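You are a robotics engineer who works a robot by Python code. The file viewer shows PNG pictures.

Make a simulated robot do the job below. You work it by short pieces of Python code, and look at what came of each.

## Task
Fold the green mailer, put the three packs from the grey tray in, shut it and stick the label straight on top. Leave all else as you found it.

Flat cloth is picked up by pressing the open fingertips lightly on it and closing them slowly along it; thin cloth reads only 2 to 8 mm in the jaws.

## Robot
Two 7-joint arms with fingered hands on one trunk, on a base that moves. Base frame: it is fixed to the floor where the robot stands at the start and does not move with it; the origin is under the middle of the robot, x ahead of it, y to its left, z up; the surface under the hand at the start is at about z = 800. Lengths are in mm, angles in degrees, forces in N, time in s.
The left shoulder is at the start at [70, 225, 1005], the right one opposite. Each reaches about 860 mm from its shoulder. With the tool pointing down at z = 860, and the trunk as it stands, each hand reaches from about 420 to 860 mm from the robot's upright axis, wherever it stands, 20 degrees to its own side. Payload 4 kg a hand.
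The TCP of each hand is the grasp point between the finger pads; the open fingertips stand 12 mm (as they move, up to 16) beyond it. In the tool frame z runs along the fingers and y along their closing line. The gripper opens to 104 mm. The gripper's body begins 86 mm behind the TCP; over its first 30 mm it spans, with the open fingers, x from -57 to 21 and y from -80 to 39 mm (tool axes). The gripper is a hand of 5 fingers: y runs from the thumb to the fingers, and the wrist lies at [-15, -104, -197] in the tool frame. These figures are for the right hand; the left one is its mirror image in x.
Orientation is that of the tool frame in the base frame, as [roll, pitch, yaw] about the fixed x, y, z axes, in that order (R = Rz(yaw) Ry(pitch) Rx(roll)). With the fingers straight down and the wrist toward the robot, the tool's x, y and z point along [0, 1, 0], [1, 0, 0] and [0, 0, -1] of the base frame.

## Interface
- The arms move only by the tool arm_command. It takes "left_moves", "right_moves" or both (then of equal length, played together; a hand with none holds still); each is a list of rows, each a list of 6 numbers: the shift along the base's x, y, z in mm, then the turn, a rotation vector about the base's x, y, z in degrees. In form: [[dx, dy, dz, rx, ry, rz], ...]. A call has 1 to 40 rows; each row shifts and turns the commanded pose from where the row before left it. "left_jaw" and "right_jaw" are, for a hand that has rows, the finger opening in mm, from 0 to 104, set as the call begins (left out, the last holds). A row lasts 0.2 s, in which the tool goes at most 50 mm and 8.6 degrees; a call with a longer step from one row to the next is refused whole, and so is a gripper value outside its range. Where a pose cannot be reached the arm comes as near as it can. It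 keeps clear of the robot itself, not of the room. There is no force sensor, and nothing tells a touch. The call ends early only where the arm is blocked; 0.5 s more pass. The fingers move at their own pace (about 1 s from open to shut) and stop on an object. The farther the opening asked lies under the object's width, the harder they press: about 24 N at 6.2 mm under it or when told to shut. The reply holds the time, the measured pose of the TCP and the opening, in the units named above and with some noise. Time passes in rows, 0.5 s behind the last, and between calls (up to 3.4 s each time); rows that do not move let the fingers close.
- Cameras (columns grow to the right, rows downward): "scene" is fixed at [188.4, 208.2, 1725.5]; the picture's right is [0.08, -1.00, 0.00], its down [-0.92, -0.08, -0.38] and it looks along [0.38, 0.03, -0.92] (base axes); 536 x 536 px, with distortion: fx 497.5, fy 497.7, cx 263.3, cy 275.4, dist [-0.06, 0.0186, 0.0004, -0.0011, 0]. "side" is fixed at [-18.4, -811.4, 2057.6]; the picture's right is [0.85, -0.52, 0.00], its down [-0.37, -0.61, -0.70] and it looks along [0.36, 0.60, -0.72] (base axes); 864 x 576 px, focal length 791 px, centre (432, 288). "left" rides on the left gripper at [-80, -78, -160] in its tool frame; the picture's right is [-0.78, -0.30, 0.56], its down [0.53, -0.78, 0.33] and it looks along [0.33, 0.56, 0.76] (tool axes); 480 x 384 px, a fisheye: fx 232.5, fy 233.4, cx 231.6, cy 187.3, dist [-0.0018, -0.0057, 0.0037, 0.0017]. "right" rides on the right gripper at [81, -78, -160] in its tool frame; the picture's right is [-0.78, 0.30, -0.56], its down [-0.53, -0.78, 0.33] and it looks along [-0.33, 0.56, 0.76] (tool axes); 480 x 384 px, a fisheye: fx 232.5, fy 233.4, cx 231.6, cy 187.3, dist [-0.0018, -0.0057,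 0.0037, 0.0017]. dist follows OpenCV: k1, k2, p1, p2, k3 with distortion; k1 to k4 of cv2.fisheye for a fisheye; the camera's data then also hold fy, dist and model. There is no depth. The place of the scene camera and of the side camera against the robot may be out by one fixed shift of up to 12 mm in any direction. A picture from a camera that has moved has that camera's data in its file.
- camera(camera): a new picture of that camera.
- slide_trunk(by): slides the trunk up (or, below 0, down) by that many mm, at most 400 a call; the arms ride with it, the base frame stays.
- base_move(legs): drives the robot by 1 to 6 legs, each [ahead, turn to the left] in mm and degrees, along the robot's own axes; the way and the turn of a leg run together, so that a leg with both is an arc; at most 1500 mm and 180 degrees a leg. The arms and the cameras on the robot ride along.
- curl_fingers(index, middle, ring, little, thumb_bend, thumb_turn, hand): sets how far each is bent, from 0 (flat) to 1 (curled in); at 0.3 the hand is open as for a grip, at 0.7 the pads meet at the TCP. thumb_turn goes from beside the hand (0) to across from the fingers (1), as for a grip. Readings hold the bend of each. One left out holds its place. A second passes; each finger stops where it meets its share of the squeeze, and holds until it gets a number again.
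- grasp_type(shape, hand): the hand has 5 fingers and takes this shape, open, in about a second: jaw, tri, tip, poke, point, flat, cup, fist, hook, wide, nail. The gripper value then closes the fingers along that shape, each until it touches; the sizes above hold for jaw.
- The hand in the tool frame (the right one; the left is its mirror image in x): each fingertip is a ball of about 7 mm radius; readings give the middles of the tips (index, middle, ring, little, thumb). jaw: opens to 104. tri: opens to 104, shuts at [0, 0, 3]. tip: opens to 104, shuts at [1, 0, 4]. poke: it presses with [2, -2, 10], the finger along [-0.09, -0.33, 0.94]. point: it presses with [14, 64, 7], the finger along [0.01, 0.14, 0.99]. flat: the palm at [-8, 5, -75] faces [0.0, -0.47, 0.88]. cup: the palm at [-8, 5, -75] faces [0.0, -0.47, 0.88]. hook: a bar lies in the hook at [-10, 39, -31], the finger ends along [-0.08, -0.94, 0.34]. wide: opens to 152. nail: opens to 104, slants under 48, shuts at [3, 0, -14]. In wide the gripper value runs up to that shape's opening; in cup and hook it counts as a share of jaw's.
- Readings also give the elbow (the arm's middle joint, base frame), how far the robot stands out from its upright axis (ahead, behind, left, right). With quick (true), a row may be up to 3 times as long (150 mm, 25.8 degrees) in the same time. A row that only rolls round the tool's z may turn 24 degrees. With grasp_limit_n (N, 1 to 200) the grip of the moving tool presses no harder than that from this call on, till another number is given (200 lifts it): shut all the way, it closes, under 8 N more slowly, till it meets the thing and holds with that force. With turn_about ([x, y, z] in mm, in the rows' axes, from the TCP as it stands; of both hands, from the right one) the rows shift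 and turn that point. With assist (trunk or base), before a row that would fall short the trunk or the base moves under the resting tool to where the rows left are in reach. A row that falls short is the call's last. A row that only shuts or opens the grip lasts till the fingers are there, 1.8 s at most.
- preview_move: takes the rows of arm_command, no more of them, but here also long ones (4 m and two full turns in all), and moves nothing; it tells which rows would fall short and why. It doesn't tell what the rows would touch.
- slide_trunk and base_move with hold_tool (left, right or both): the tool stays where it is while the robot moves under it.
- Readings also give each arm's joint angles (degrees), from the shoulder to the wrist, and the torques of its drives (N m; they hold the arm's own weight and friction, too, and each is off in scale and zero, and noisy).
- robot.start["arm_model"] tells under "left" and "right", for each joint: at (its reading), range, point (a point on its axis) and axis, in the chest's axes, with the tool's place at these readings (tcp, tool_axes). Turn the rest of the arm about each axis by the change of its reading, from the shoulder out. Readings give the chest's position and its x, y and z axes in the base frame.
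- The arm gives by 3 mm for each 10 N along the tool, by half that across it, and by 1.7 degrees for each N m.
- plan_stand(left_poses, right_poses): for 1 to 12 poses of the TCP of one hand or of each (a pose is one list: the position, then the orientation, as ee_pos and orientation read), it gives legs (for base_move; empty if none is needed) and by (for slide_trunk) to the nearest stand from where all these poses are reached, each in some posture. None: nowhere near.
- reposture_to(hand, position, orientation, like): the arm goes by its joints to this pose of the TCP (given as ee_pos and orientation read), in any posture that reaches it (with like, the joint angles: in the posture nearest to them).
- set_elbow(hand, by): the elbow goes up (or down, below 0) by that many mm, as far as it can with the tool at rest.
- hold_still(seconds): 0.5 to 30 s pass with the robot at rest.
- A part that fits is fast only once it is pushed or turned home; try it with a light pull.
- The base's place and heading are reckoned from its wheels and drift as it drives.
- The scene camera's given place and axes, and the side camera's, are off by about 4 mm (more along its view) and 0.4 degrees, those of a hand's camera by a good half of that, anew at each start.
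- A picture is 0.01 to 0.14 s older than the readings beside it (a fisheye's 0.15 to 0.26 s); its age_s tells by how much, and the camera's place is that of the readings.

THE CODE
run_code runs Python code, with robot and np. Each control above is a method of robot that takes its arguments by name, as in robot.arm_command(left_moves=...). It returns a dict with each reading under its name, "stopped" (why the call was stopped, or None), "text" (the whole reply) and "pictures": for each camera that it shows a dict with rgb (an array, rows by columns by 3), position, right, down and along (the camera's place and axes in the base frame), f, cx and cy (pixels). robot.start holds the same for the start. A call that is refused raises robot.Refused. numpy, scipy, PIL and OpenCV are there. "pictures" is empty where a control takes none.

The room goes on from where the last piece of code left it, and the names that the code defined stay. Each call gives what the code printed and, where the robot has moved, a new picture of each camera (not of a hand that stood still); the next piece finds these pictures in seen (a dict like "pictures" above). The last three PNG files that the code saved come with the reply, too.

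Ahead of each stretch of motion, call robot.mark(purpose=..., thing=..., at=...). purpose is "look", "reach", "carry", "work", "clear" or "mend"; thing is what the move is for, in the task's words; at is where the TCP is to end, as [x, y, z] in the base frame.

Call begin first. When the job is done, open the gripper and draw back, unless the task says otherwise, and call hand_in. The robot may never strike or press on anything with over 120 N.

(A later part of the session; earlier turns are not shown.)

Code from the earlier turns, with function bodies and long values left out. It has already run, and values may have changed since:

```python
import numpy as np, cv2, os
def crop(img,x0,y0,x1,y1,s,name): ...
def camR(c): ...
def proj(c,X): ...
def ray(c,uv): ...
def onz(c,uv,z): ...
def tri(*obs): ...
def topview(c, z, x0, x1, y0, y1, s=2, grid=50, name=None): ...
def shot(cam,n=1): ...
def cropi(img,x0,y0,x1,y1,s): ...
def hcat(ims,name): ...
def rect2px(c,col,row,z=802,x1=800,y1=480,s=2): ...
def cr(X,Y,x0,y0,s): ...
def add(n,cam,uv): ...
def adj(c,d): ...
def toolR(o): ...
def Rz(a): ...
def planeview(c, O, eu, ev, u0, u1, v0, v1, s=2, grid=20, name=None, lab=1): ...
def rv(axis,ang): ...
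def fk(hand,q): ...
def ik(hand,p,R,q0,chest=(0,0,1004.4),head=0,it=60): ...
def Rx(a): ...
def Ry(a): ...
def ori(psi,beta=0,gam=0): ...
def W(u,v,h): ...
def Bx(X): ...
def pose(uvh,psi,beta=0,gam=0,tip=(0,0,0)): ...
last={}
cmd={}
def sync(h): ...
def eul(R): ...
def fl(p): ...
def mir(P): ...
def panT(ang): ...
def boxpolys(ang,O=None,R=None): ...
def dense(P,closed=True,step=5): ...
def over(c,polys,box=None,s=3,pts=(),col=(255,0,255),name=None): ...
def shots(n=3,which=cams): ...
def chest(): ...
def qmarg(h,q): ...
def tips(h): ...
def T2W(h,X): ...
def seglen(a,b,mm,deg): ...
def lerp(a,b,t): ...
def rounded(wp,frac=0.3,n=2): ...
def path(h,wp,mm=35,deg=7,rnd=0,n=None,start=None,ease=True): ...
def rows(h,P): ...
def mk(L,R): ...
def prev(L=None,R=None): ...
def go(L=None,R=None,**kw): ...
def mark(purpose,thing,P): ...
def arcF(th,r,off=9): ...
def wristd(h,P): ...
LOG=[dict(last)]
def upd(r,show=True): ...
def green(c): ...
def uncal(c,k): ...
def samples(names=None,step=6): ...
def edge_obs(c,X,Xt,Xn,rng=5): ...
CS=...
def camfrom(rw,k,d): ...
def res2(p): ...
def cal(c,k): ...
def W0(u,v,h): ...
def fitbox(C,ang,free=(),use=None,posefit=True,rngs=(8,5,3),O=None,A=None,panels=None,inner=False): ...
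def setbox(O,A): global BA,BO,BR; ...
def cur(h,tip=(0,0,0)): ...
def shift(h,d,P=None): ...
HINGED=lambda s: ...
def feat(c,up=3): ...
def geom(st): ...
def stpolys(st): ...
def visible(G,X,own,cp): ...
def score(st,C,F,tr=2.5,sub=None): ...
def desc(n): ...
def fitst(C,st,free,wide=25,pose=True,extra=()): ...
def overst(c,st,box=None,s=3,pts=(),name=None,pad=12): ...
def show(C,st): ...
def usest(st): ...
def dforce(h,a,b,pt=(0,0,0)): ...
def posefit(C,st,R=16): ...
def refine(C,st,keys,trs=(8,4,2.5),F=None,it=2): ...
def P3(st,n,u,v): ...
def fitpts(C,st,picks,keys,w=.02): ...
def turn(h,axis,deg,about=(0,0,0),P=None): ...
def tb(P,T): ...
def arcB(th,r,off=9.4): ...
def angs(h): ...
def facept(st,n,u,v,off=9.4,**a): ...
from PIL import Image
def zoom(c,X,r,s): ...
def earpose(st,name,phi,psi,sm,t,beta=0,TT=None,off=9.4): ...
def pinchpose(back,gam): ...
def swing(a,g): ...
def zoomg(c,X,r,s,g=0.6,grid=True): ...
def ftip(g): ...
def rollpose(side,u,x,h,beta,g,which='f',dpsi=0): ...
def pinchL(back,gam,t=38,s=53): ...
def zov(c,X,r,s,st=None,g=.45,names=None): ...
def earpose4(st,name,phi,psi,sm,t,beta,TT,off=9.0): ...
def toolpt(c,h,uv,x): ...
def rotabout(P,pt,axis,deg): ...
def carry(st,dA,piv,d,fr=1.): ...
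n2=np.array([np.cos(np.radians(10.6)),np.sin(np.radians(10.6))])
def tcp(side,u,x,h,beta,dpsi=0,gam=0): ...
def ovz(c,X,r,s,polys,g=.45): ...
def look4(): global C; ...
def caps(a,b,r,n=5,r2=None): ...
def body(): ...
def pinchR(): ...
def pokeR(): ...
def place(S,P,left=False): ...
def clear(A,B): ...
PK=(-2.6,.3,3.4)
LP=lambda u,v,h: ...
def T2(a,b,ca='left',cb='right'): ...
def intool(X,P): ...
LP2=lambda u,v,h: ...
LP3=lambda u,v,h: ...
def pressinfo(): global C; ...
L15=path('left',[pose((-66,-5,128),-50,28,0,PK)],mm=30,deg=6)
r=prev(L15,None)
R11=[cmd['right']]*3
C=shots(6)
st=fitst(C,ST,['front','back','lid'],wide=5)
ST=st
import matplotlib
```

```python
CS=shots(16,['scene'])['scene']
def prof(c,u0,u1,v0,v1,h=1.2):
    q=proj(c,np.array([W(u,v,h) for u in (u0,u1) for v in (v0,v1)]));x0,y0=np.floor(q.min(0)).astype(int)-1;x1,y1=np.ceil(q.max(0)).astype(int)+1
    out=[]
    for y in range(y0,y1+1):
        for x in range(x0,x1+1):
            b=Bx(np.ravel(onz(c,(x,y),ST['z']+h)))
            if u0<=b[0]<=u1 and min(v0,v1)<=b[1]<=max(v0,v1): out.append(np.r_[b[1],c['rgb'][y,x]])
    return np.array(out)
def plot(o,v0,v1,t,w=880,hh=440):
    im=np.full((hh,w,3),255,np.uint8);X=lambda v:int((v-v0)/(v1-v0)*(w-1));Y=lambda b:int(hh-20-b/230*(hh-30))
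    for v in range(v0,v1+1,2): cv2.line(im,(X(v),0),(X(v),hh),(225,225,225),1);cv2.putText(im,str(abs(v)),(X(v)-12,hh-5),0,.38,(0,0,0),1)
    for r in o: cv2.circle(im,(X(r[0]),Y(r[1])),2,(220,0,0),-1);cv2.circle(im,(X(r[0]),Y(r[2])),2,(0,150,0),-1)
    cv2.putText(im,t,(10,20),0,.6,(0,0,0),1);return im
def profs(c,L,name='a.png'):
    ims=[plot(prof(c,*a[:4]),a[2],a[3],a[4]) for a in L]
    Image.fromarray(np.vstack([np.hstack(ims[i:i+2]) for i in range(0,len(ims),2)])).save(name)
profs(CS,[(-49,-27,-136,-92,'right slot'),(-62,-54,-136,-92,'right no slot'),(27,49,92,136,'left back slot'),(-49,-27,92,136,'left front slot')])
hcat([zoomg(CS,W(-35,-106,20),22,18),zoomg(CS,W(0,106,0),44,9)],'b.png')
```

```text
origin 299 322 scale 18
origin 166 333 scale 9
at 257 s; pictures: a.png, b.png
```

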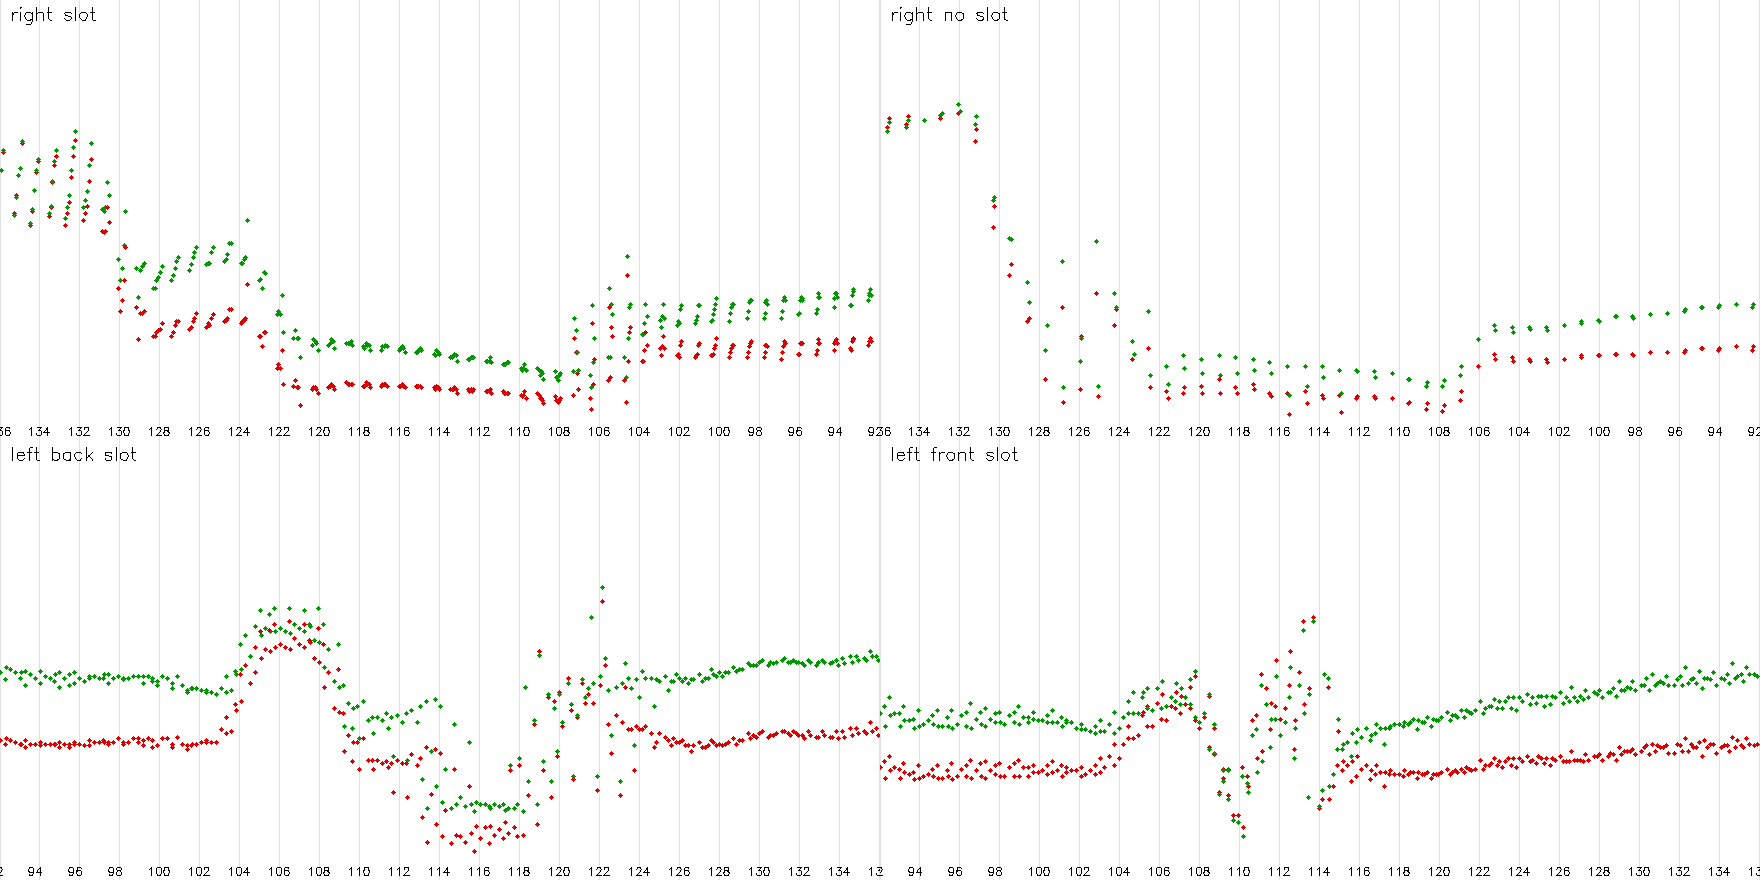

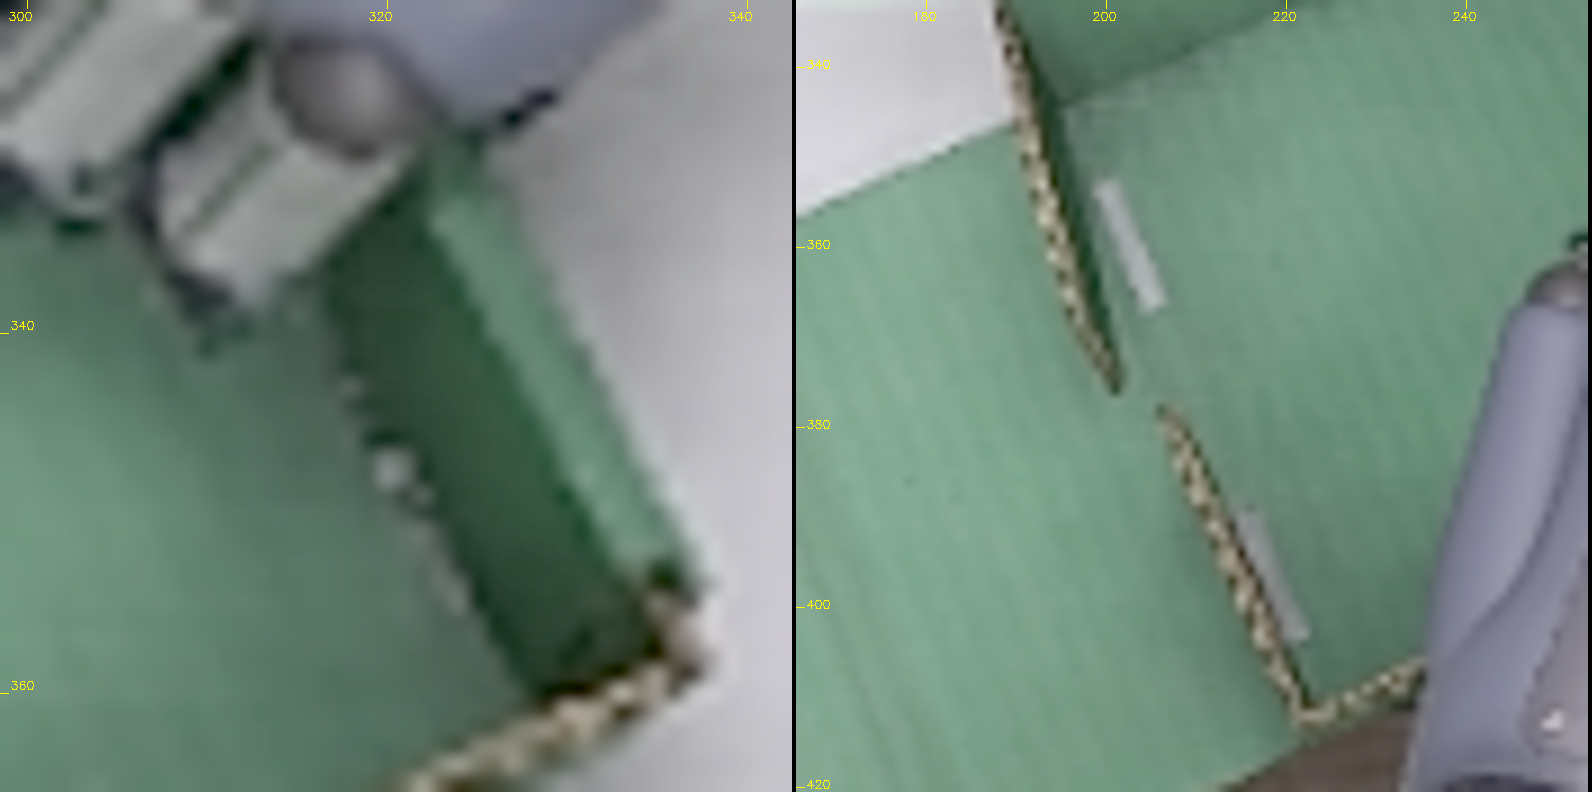

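```python
print([l['time_s'] for l in LOG if 'click' in l['text'].lower()])
C=shots(8)
t=W(-66,-109,72)
hcat([zoomg(C['left'],t,14,30,.5),zoomg(C['right'],t,16,26,.6)],'a.png')
hcat([zoomg(C['side'],t,14,30,.5),zoomg(C['left'],W(60,-108,70),24,18,.45)],'b.png')
print(Bx(np.array(C['left']['position'])),Bx(np.array(C['right']['position'])))
```

```text
[]
origin 295 170 scale 30
origin 187 118 scale 26
origin 349 329 scale 30
origin 220 164 scale 18
[-229.87   37.93  231.19] [ -69.77 -227.03  157.67]
at 257 s; pictures: a.png, b.png
```

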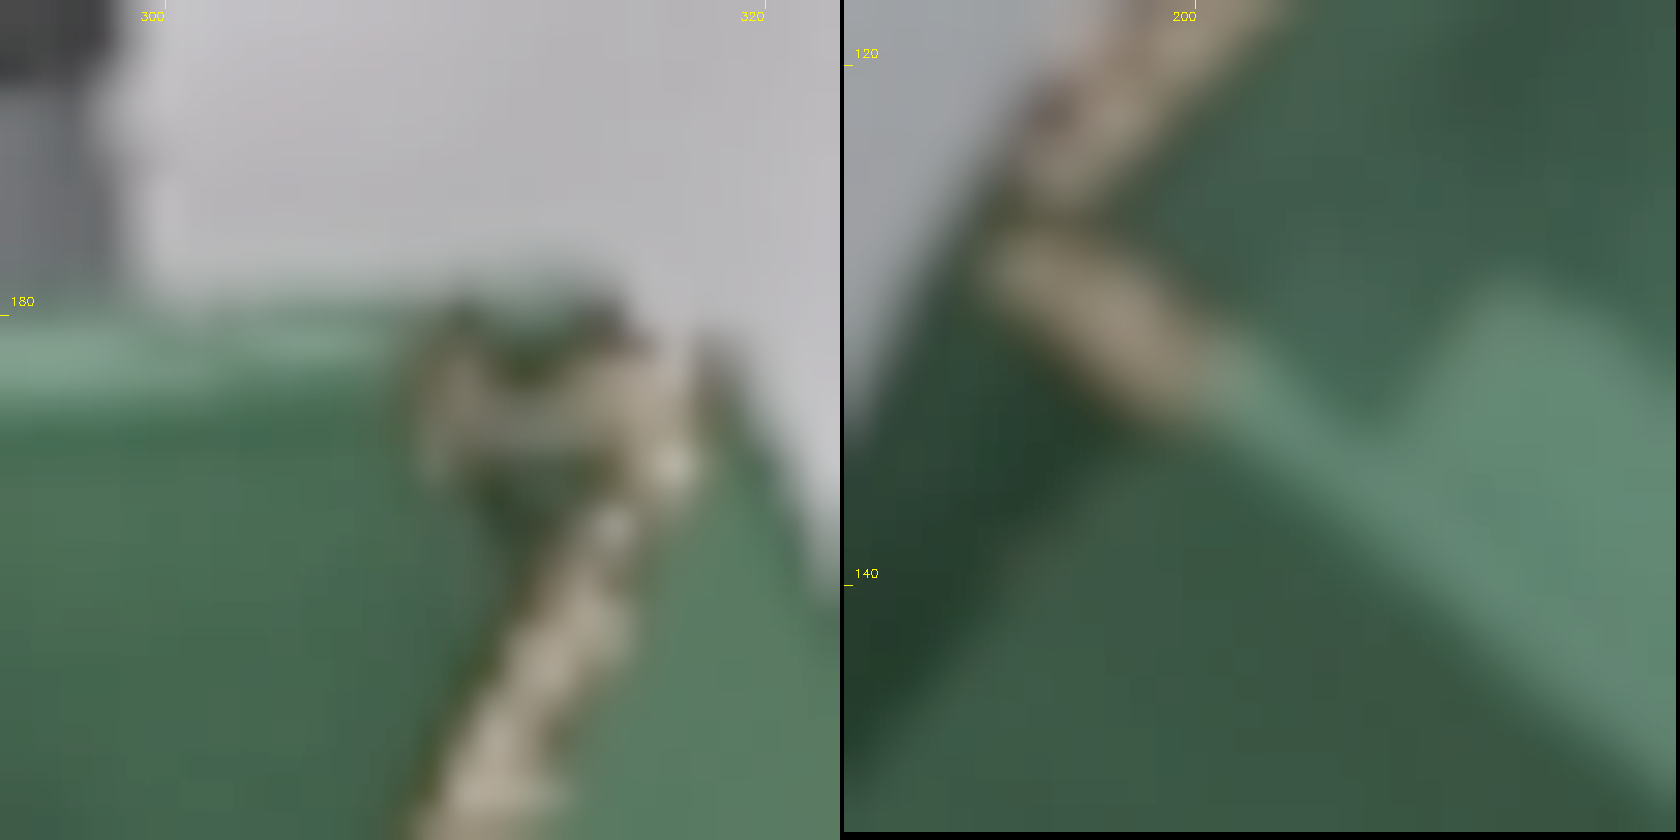

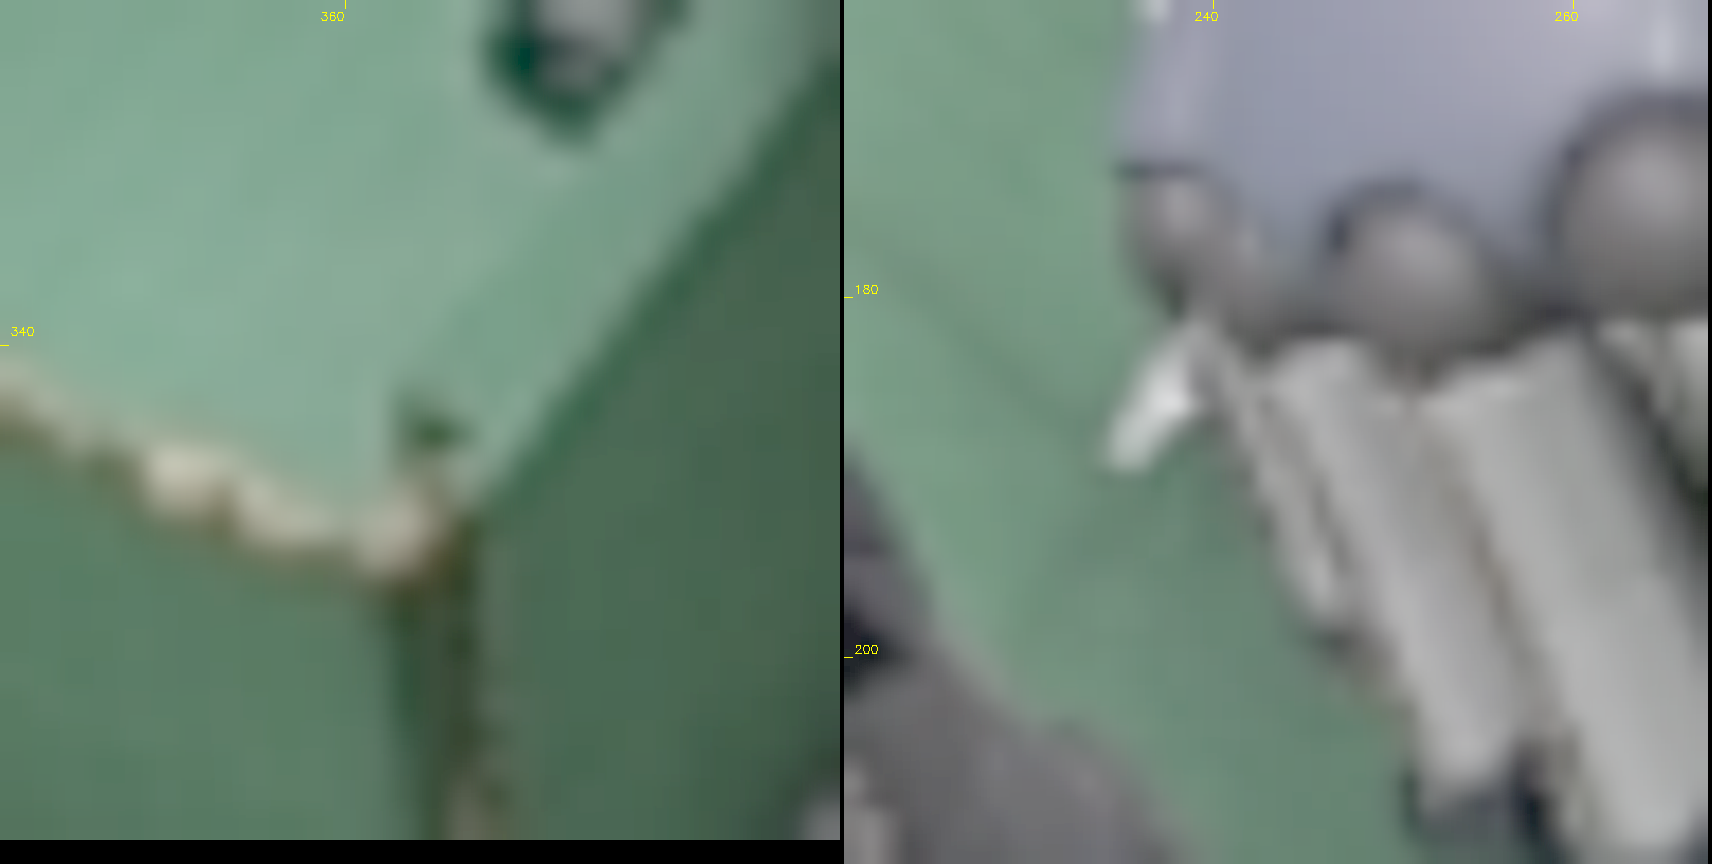

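```python
piv=W(-8,-109,14);d=-10*np.array(n2)[:2]
fR,stn=carry(ST,4.5,piv,d)
usest(stn)
L16=path('left',[LP3(-58,-85,108),LP3(-55,-108,89)],mm=26,deg=6,rnd=.3)
n=len(L16)
R12=path('right',[fR(cmd['right'])],n=4);R12=R12+[R12[-1]]*(n-4)
r=prev(L16,R12)
if 'short' not in r['text']:
    mark('mend','top of the right side wall of the green mailer',L16)
    go(L=L16,R=R12)
    C=shots(5)
    ST=fitst(C,stn,['front','back'],wide=4);usest(ST)
    print(np.round([Bx(t) for t in tips('left')][0],1),np.round([Bx(t) for t in tips('right')],1),last['right_finger_gap'])
    t=tips('left')[0];pl=[([t,t-np.array([0,0,12])],(255,0,255))]
    hcat([ovz(C['left'],t,36,12,pl),ovz(C['right'],t,44,10,pl,.6)],'a.png')
```

```text
PREVIEW: every row is in reach
left fingertips at the last pose, as now bent (base frame): [[397.0, 100.0, 892.0], [371.0, 112.0, 935.0], [364.0, 128.0, 940.0], [361.0, 140.0, 945.0], [374.0, 97.0, 930.0]]
right fingertips at the last pose, as now bent (base frame): [[430.0, 131.0, 817.0], [443.0, 141.0, 817.0], [456.0, 151.0, 821.0], [468.0, 160.0, 832.0], [445.0, 119.0, 816.0]]
t 258.7 stopped None
  left box [ -56.6 -103.2   91. ] err(box) [-1.6  1.6 -0.9] [-0.  -0.2 -0.2] gap 0.1 q [ 18.  13. -51. 123. -16. -75.  42.]
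  right box [  -5.3 -112.4   15.8] err(box) [-0.3  0.8  0.8] [-0.3 -0.1 -0.1] gap 10.2 q [ 65.  17. -79.  58. 117. -73. -87.]
{'x': 381.0, 'y': 218.6, 'z': 802.4, 'A': 34.7, 'front': 88.3, 'efL': 88.0, 'efR': 90.0, 'pitch': 0.0, 'roll': 0.0, 'back': 83.5, 'lid': -1.5, 'tuck': 2.0, 'outL': 0.0, 'outR': 90.0, 'dustL': 0.0, 'dustR': -2.5, 'ebR': 90.0, 'ebL': 90.0, 'topR': 85.0, 'inR': 95.0} start-frame [-47.8  68.5  -0. ]
[ -54.3 -105.2   88.6] [[  -9.7  -99.    14.2]
 [   6.9  -99.6   14.7]
 [  22.4  -99.3   18. ]
 [  39.   -98.2   30. ]
 [  -2.4 -121.5   12.2]] 10.2
origin 203 192 scale 12
origin 189 81 scale 10
at 259 s; pictures: scene, right, left, side, a.png
```

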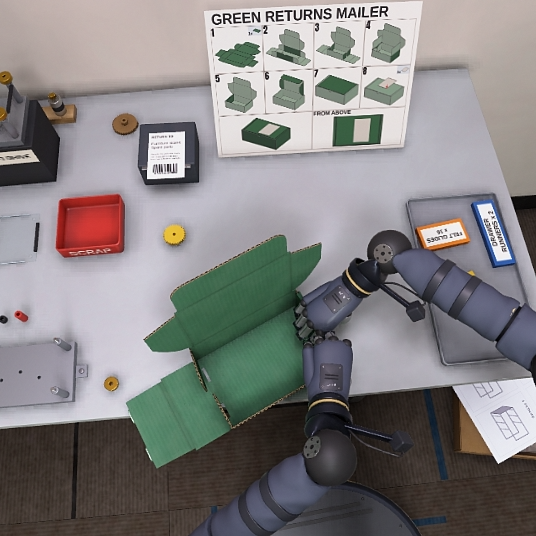

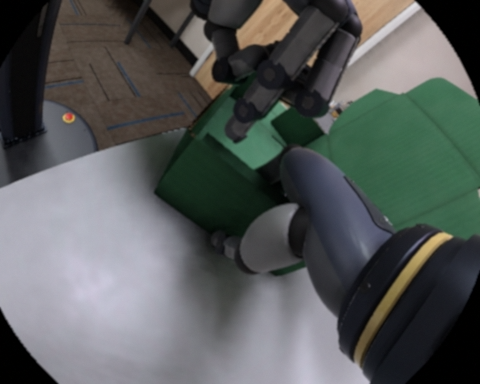

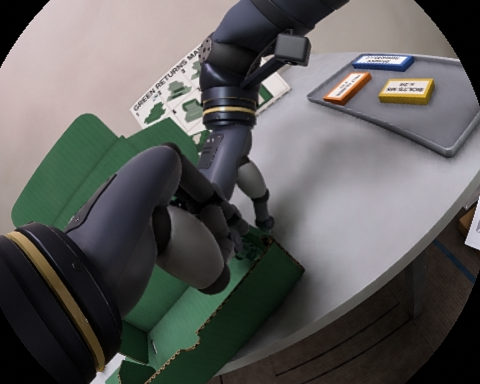

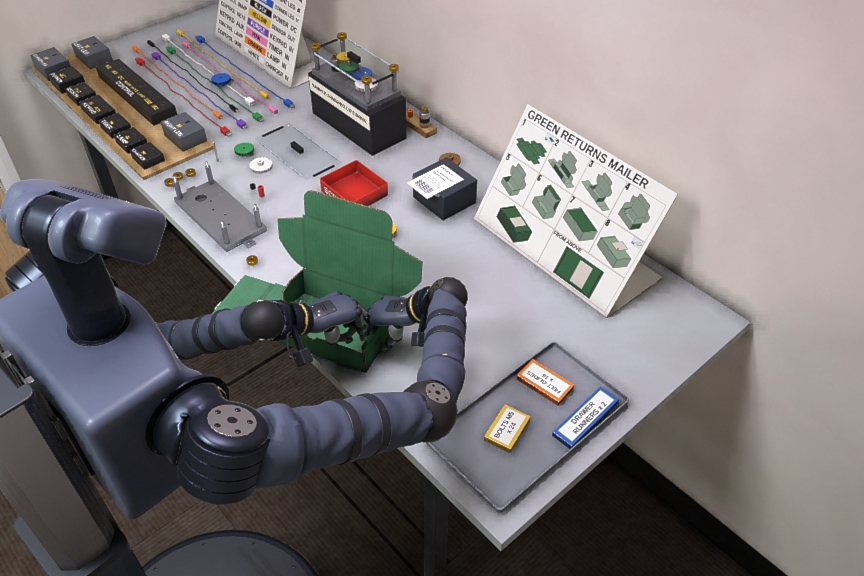

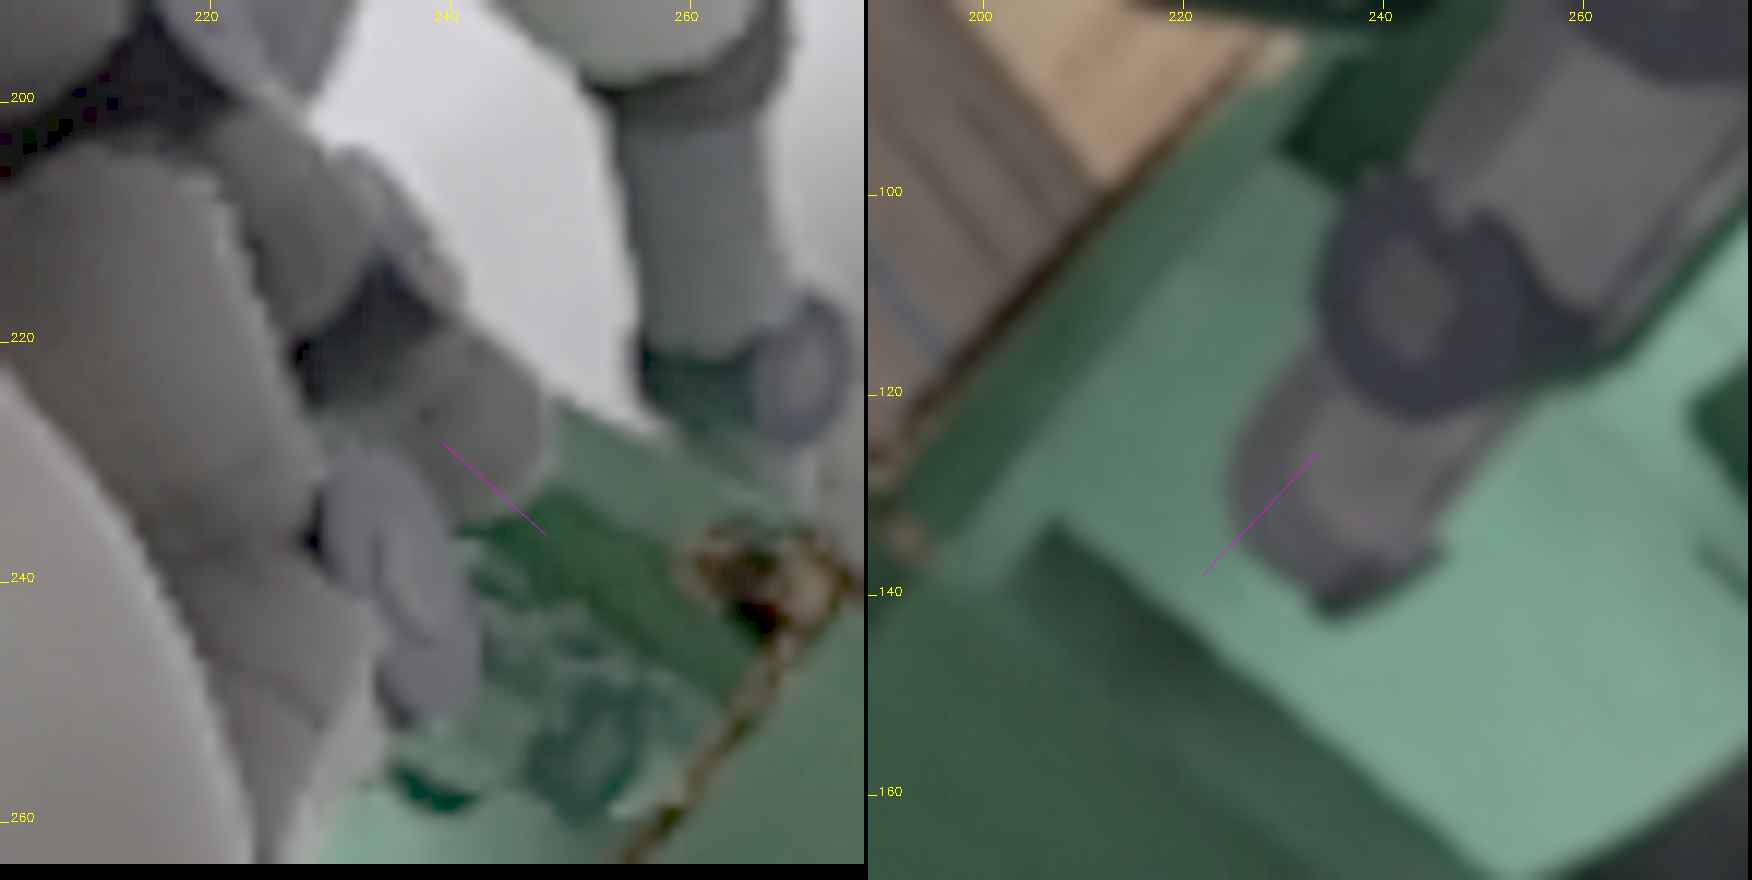

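```python
out={}
for nm,a,b in [('inner',(259.6,237.2),(207.2,132.2)),('outer',(265,234.8),(202,139.5)),('ball',(241.3,227.3),(234.7,129))]:
    r=T2(a,b);out[nm]=Bx(r[0]);print(nm,r[1], np.round(Bx(r[0]),1))
dv=out['inner'][1]-1.0-out['ball'][1];print(dv)
```

```text
inner [array([-0.9, -0.2]), array([-1.2,  0.3])] [ -64.3 -109.5   75.1]
outer [array([-0.9, -0.1]), array([-1.3,  0.3])] [ -64.  -114.1   71.7]
ball [array([-0.7, -0.2]), array([-1. ,  0.3])] [ -53.1 -106.7   87.7]
-3.761817791835469
at 259 s; pictures: none, as the robot has not moved
```

```python
A0=shift('left',(0,-2.6,-1));A1=shift('left',(0,-2.6,-4));A2=shift('left',(0,-2.2,-12));A3=shift('left',(0,-1.8,-20))
L17=[A0,A1,A2,A3]
mark('work','top of the right side wall of the green mailer',L17)
go(L=L17,R=[cmd['right']]*4,right_jaw=2)
i0=len(LOG)-2
print(last['right_fingertips'])
pressinfo()
```

```text
t 260.0 stopped None
  left box [ -57.8 -105.9   79.7] err(box) [-5.  -0.3  7.8] [-0.7 -0.6 -0.6] gap 0.1 q [ 17.  14. -51. 122. -18. -72.  43.]
  right box [  -2.9 -111.9   14.6] err(box) [ 0.   0.5 -0.4] [-0.4 -0.3 -0.2] gap 7.7 q [ 65.  17. -79.  57. 117. -73. -88.]
[[7.7, 10.8, 3.3], [-9.8, 9.9, 3.7], [-28.0, 8.7, -1.5], [-42.7, 8.5, -13.5], [0.6, -8.7, 2.9]]
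[-1.4, 3.0, 4.1] [  0.9   4.4 -15.4] [-3.3  0.3  3.4]
[ -54.9 -109.6   77.3] [[ -11.7 -101.5   13.4]
 [   5.8 -100.5   12.7]
 [  24.1 -100.8   17.5]
 [  39.1 -101.7   29.2]
 [  -2.7 -119.9   10.1]] 7.7
origin 207 196 scale 14
origin 182 94 scale 10
at 260 s; pictures: scene, left, side, a.png
```

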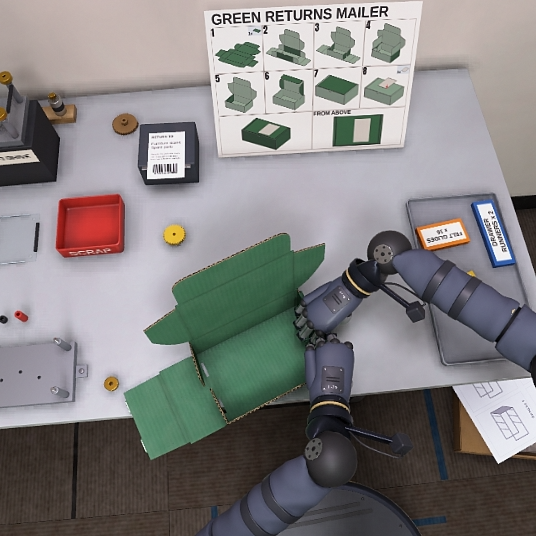

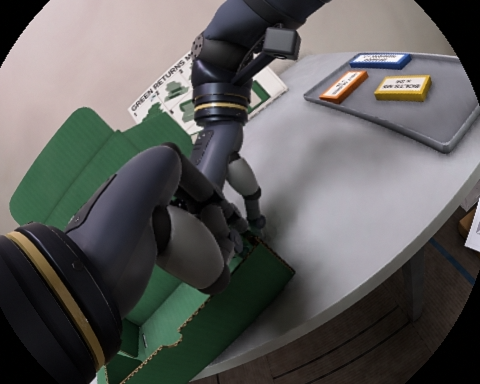

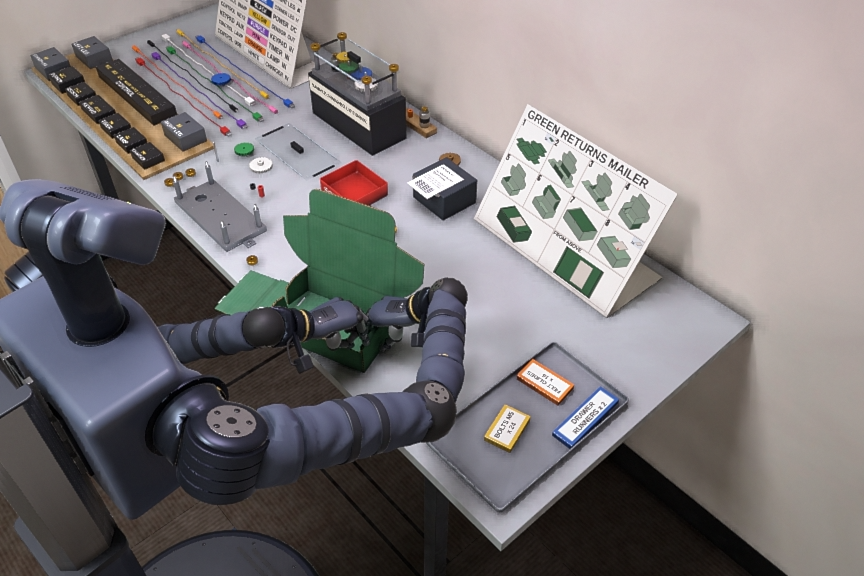

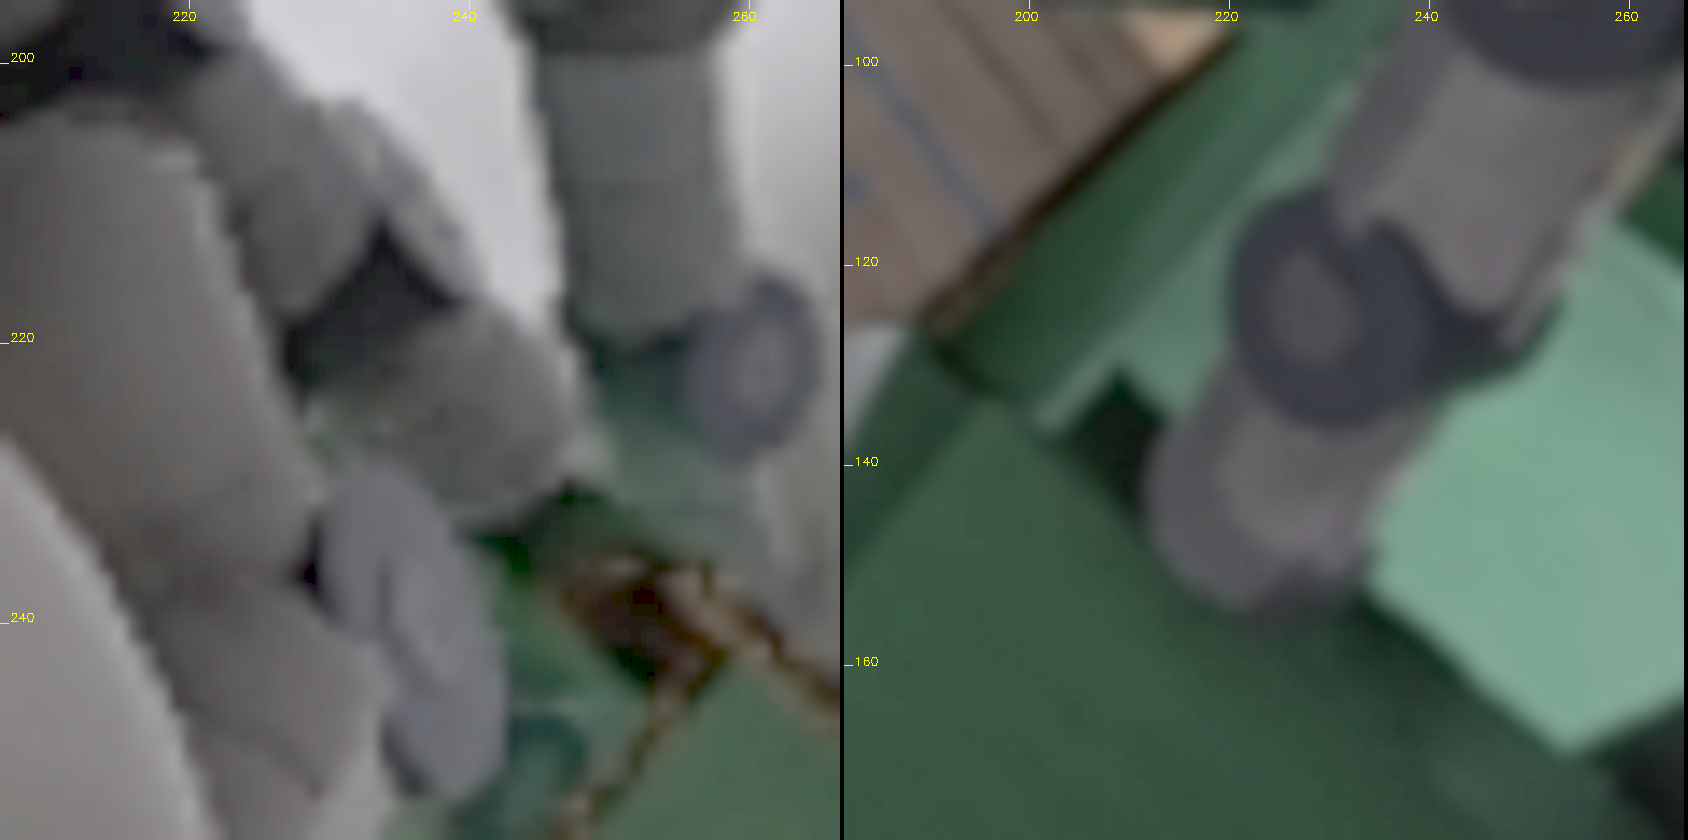

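```python
for nm,a,b in [('inner',(246.9,238),(208.8,130)),('outer',(252.9,235.1),(202.3,137)),('ball',(240.1,225.9),(222.3,143.3))]:
    r=T2(a,b);out[nm]=Bx(r[0]);print(nm,r[1], np.round(Bx(r[0]),1))
dv=out['inner'][1]-1.0-out['ball'][1];print(dv)
C=shots(4);st=fitst(C,{**ST,'A':33},['front','back'],wide=4,extra=('roll',));show(C,st)
```

```text
inner [array([-0.8, -0.2]), array([-1.1,  0.3])] [ -65.  -105.9   71.9]
outer [array([-0.4, -0.1]), array([-0.5,  0.1])] [ -65.2 -111.1   68.7]
ball [array([0.4, 0.1]), array([ 0.5, -0.1])] [ -53.2 -111.2   75.3]
4.338310551769737
{'x': 386.4, 'y': 221.3, 'z': 802.4, 'A': 32.0, 'front': 86.8, 'efL': 88.0, 'efR': 90.0, 'pitch': 0.0, 'roll': 0.1, 'back': 84.0, 'lid': -1.5, 'tuck': 2.0, 'outL': 0.0, 'outR': 90.0, 'dustL': 0.0, 'dustR': -2.5, 'ebR': 90.0, 'ebL': 90.0, 'topR': 85.0, 'inR': 95.0} start-frame [-41.8  69.7  -0. ]
at 260 s; pictures: a.png, b.png
```

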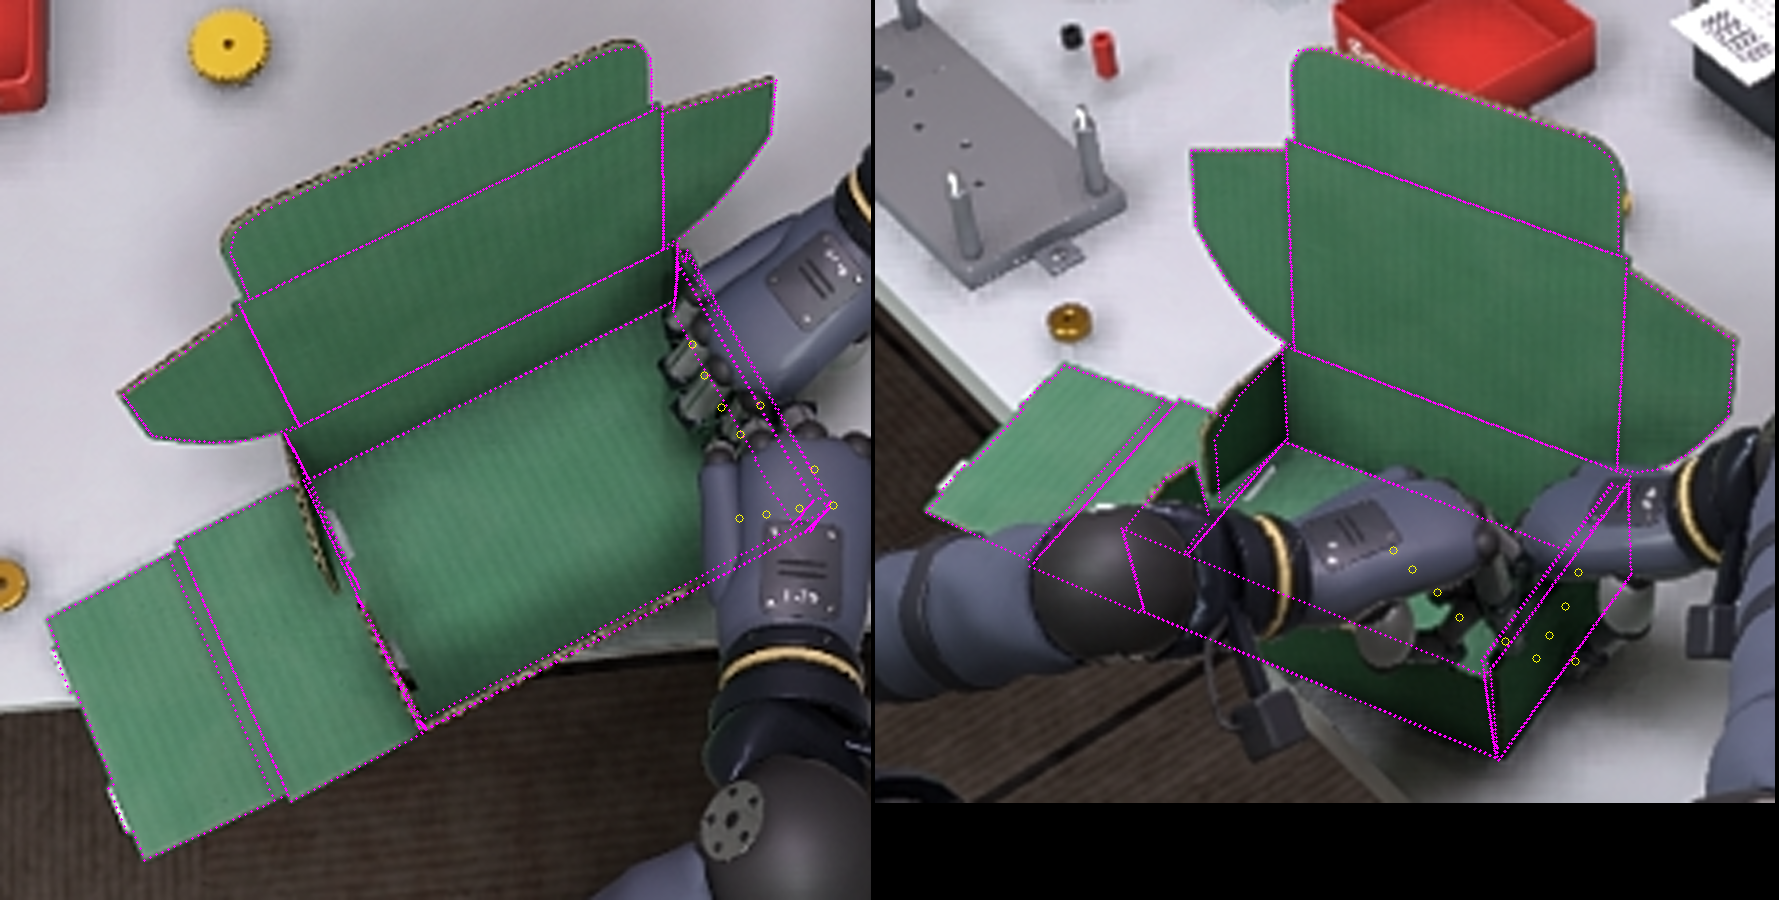

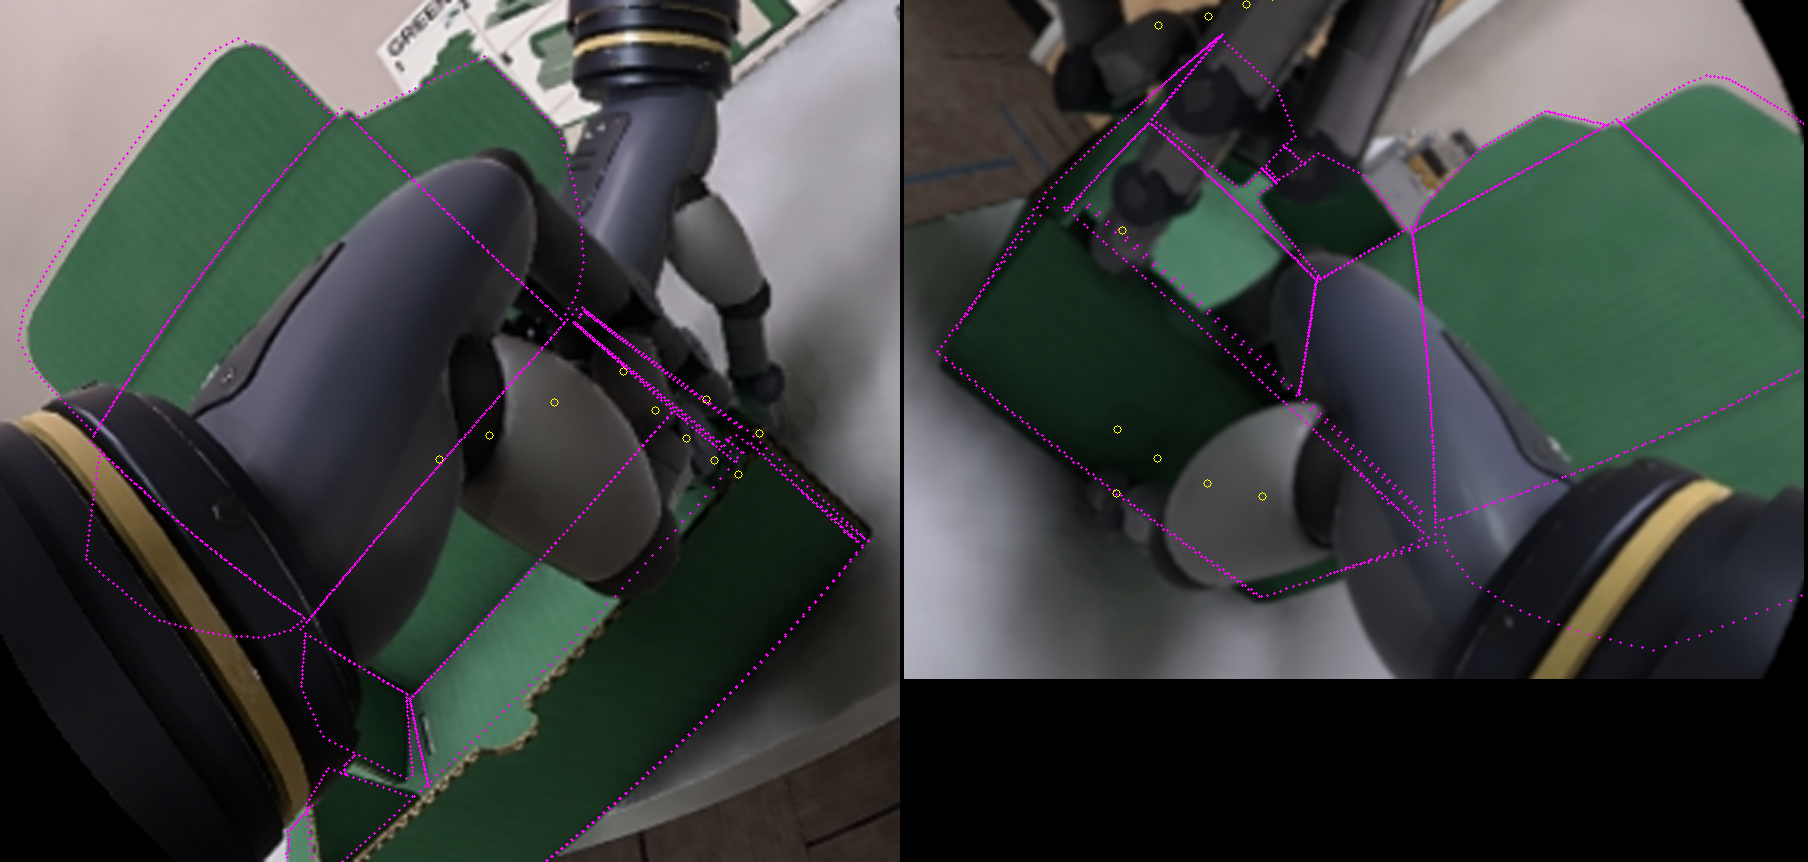

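```python
ST={**st,'roll':0};usest(ST)
L18=[shift('left',(0,0.5,9)),shift('left',(0,2.2,16))]
mark('mend','top of the right side wall of the green mailer',L18)
go(L=L18)
C=shots(5,['left','right'])
print(np.round([Bx(t) for t in tips('left')][0],1),np.round([Bx(t) for t in tips('right')],1),last['right_finger_gap'])
t=tips('left')[0];pl=[([t,t-np.array([0,0,12])],(255,0,255))]
hcat([ovz(C['left'],t,27,16,pl),ovz(C['right'],t,44,10,pl,.6)],'a.png')
```

```text
t 260.9 stopped None
  left box [ -56.3 -102.4   85.4] err(box) [-2.3  2.6 -2.5] [-0.1 -0.2 -0.3] gap 0.1 q [ 17.  13. -50. 123. -17. -74.  42.]
  right box [  -3.7 -112.3   14.9] err(box) [ 0.1 -0.5 -0.1] [-0.3 -0.2 -0.1] gap 7.3 q [ 65.  17. -79.  58. 117. -73. -87.]
[ -56.9 -105.5   82.1] [[ -13.  -102.3   13.7]
 [   4.4 -100.5   13. ]
 [  21.8 -100.4   16.6]
 [  36.9  -99.6   29.6]
 [  -3.1 -120.3   10.4]] 7.3
origin 214 203 scale 16
origin 182 87 scale 10
at 261 s; pictures: scene, left, side, a.png
```

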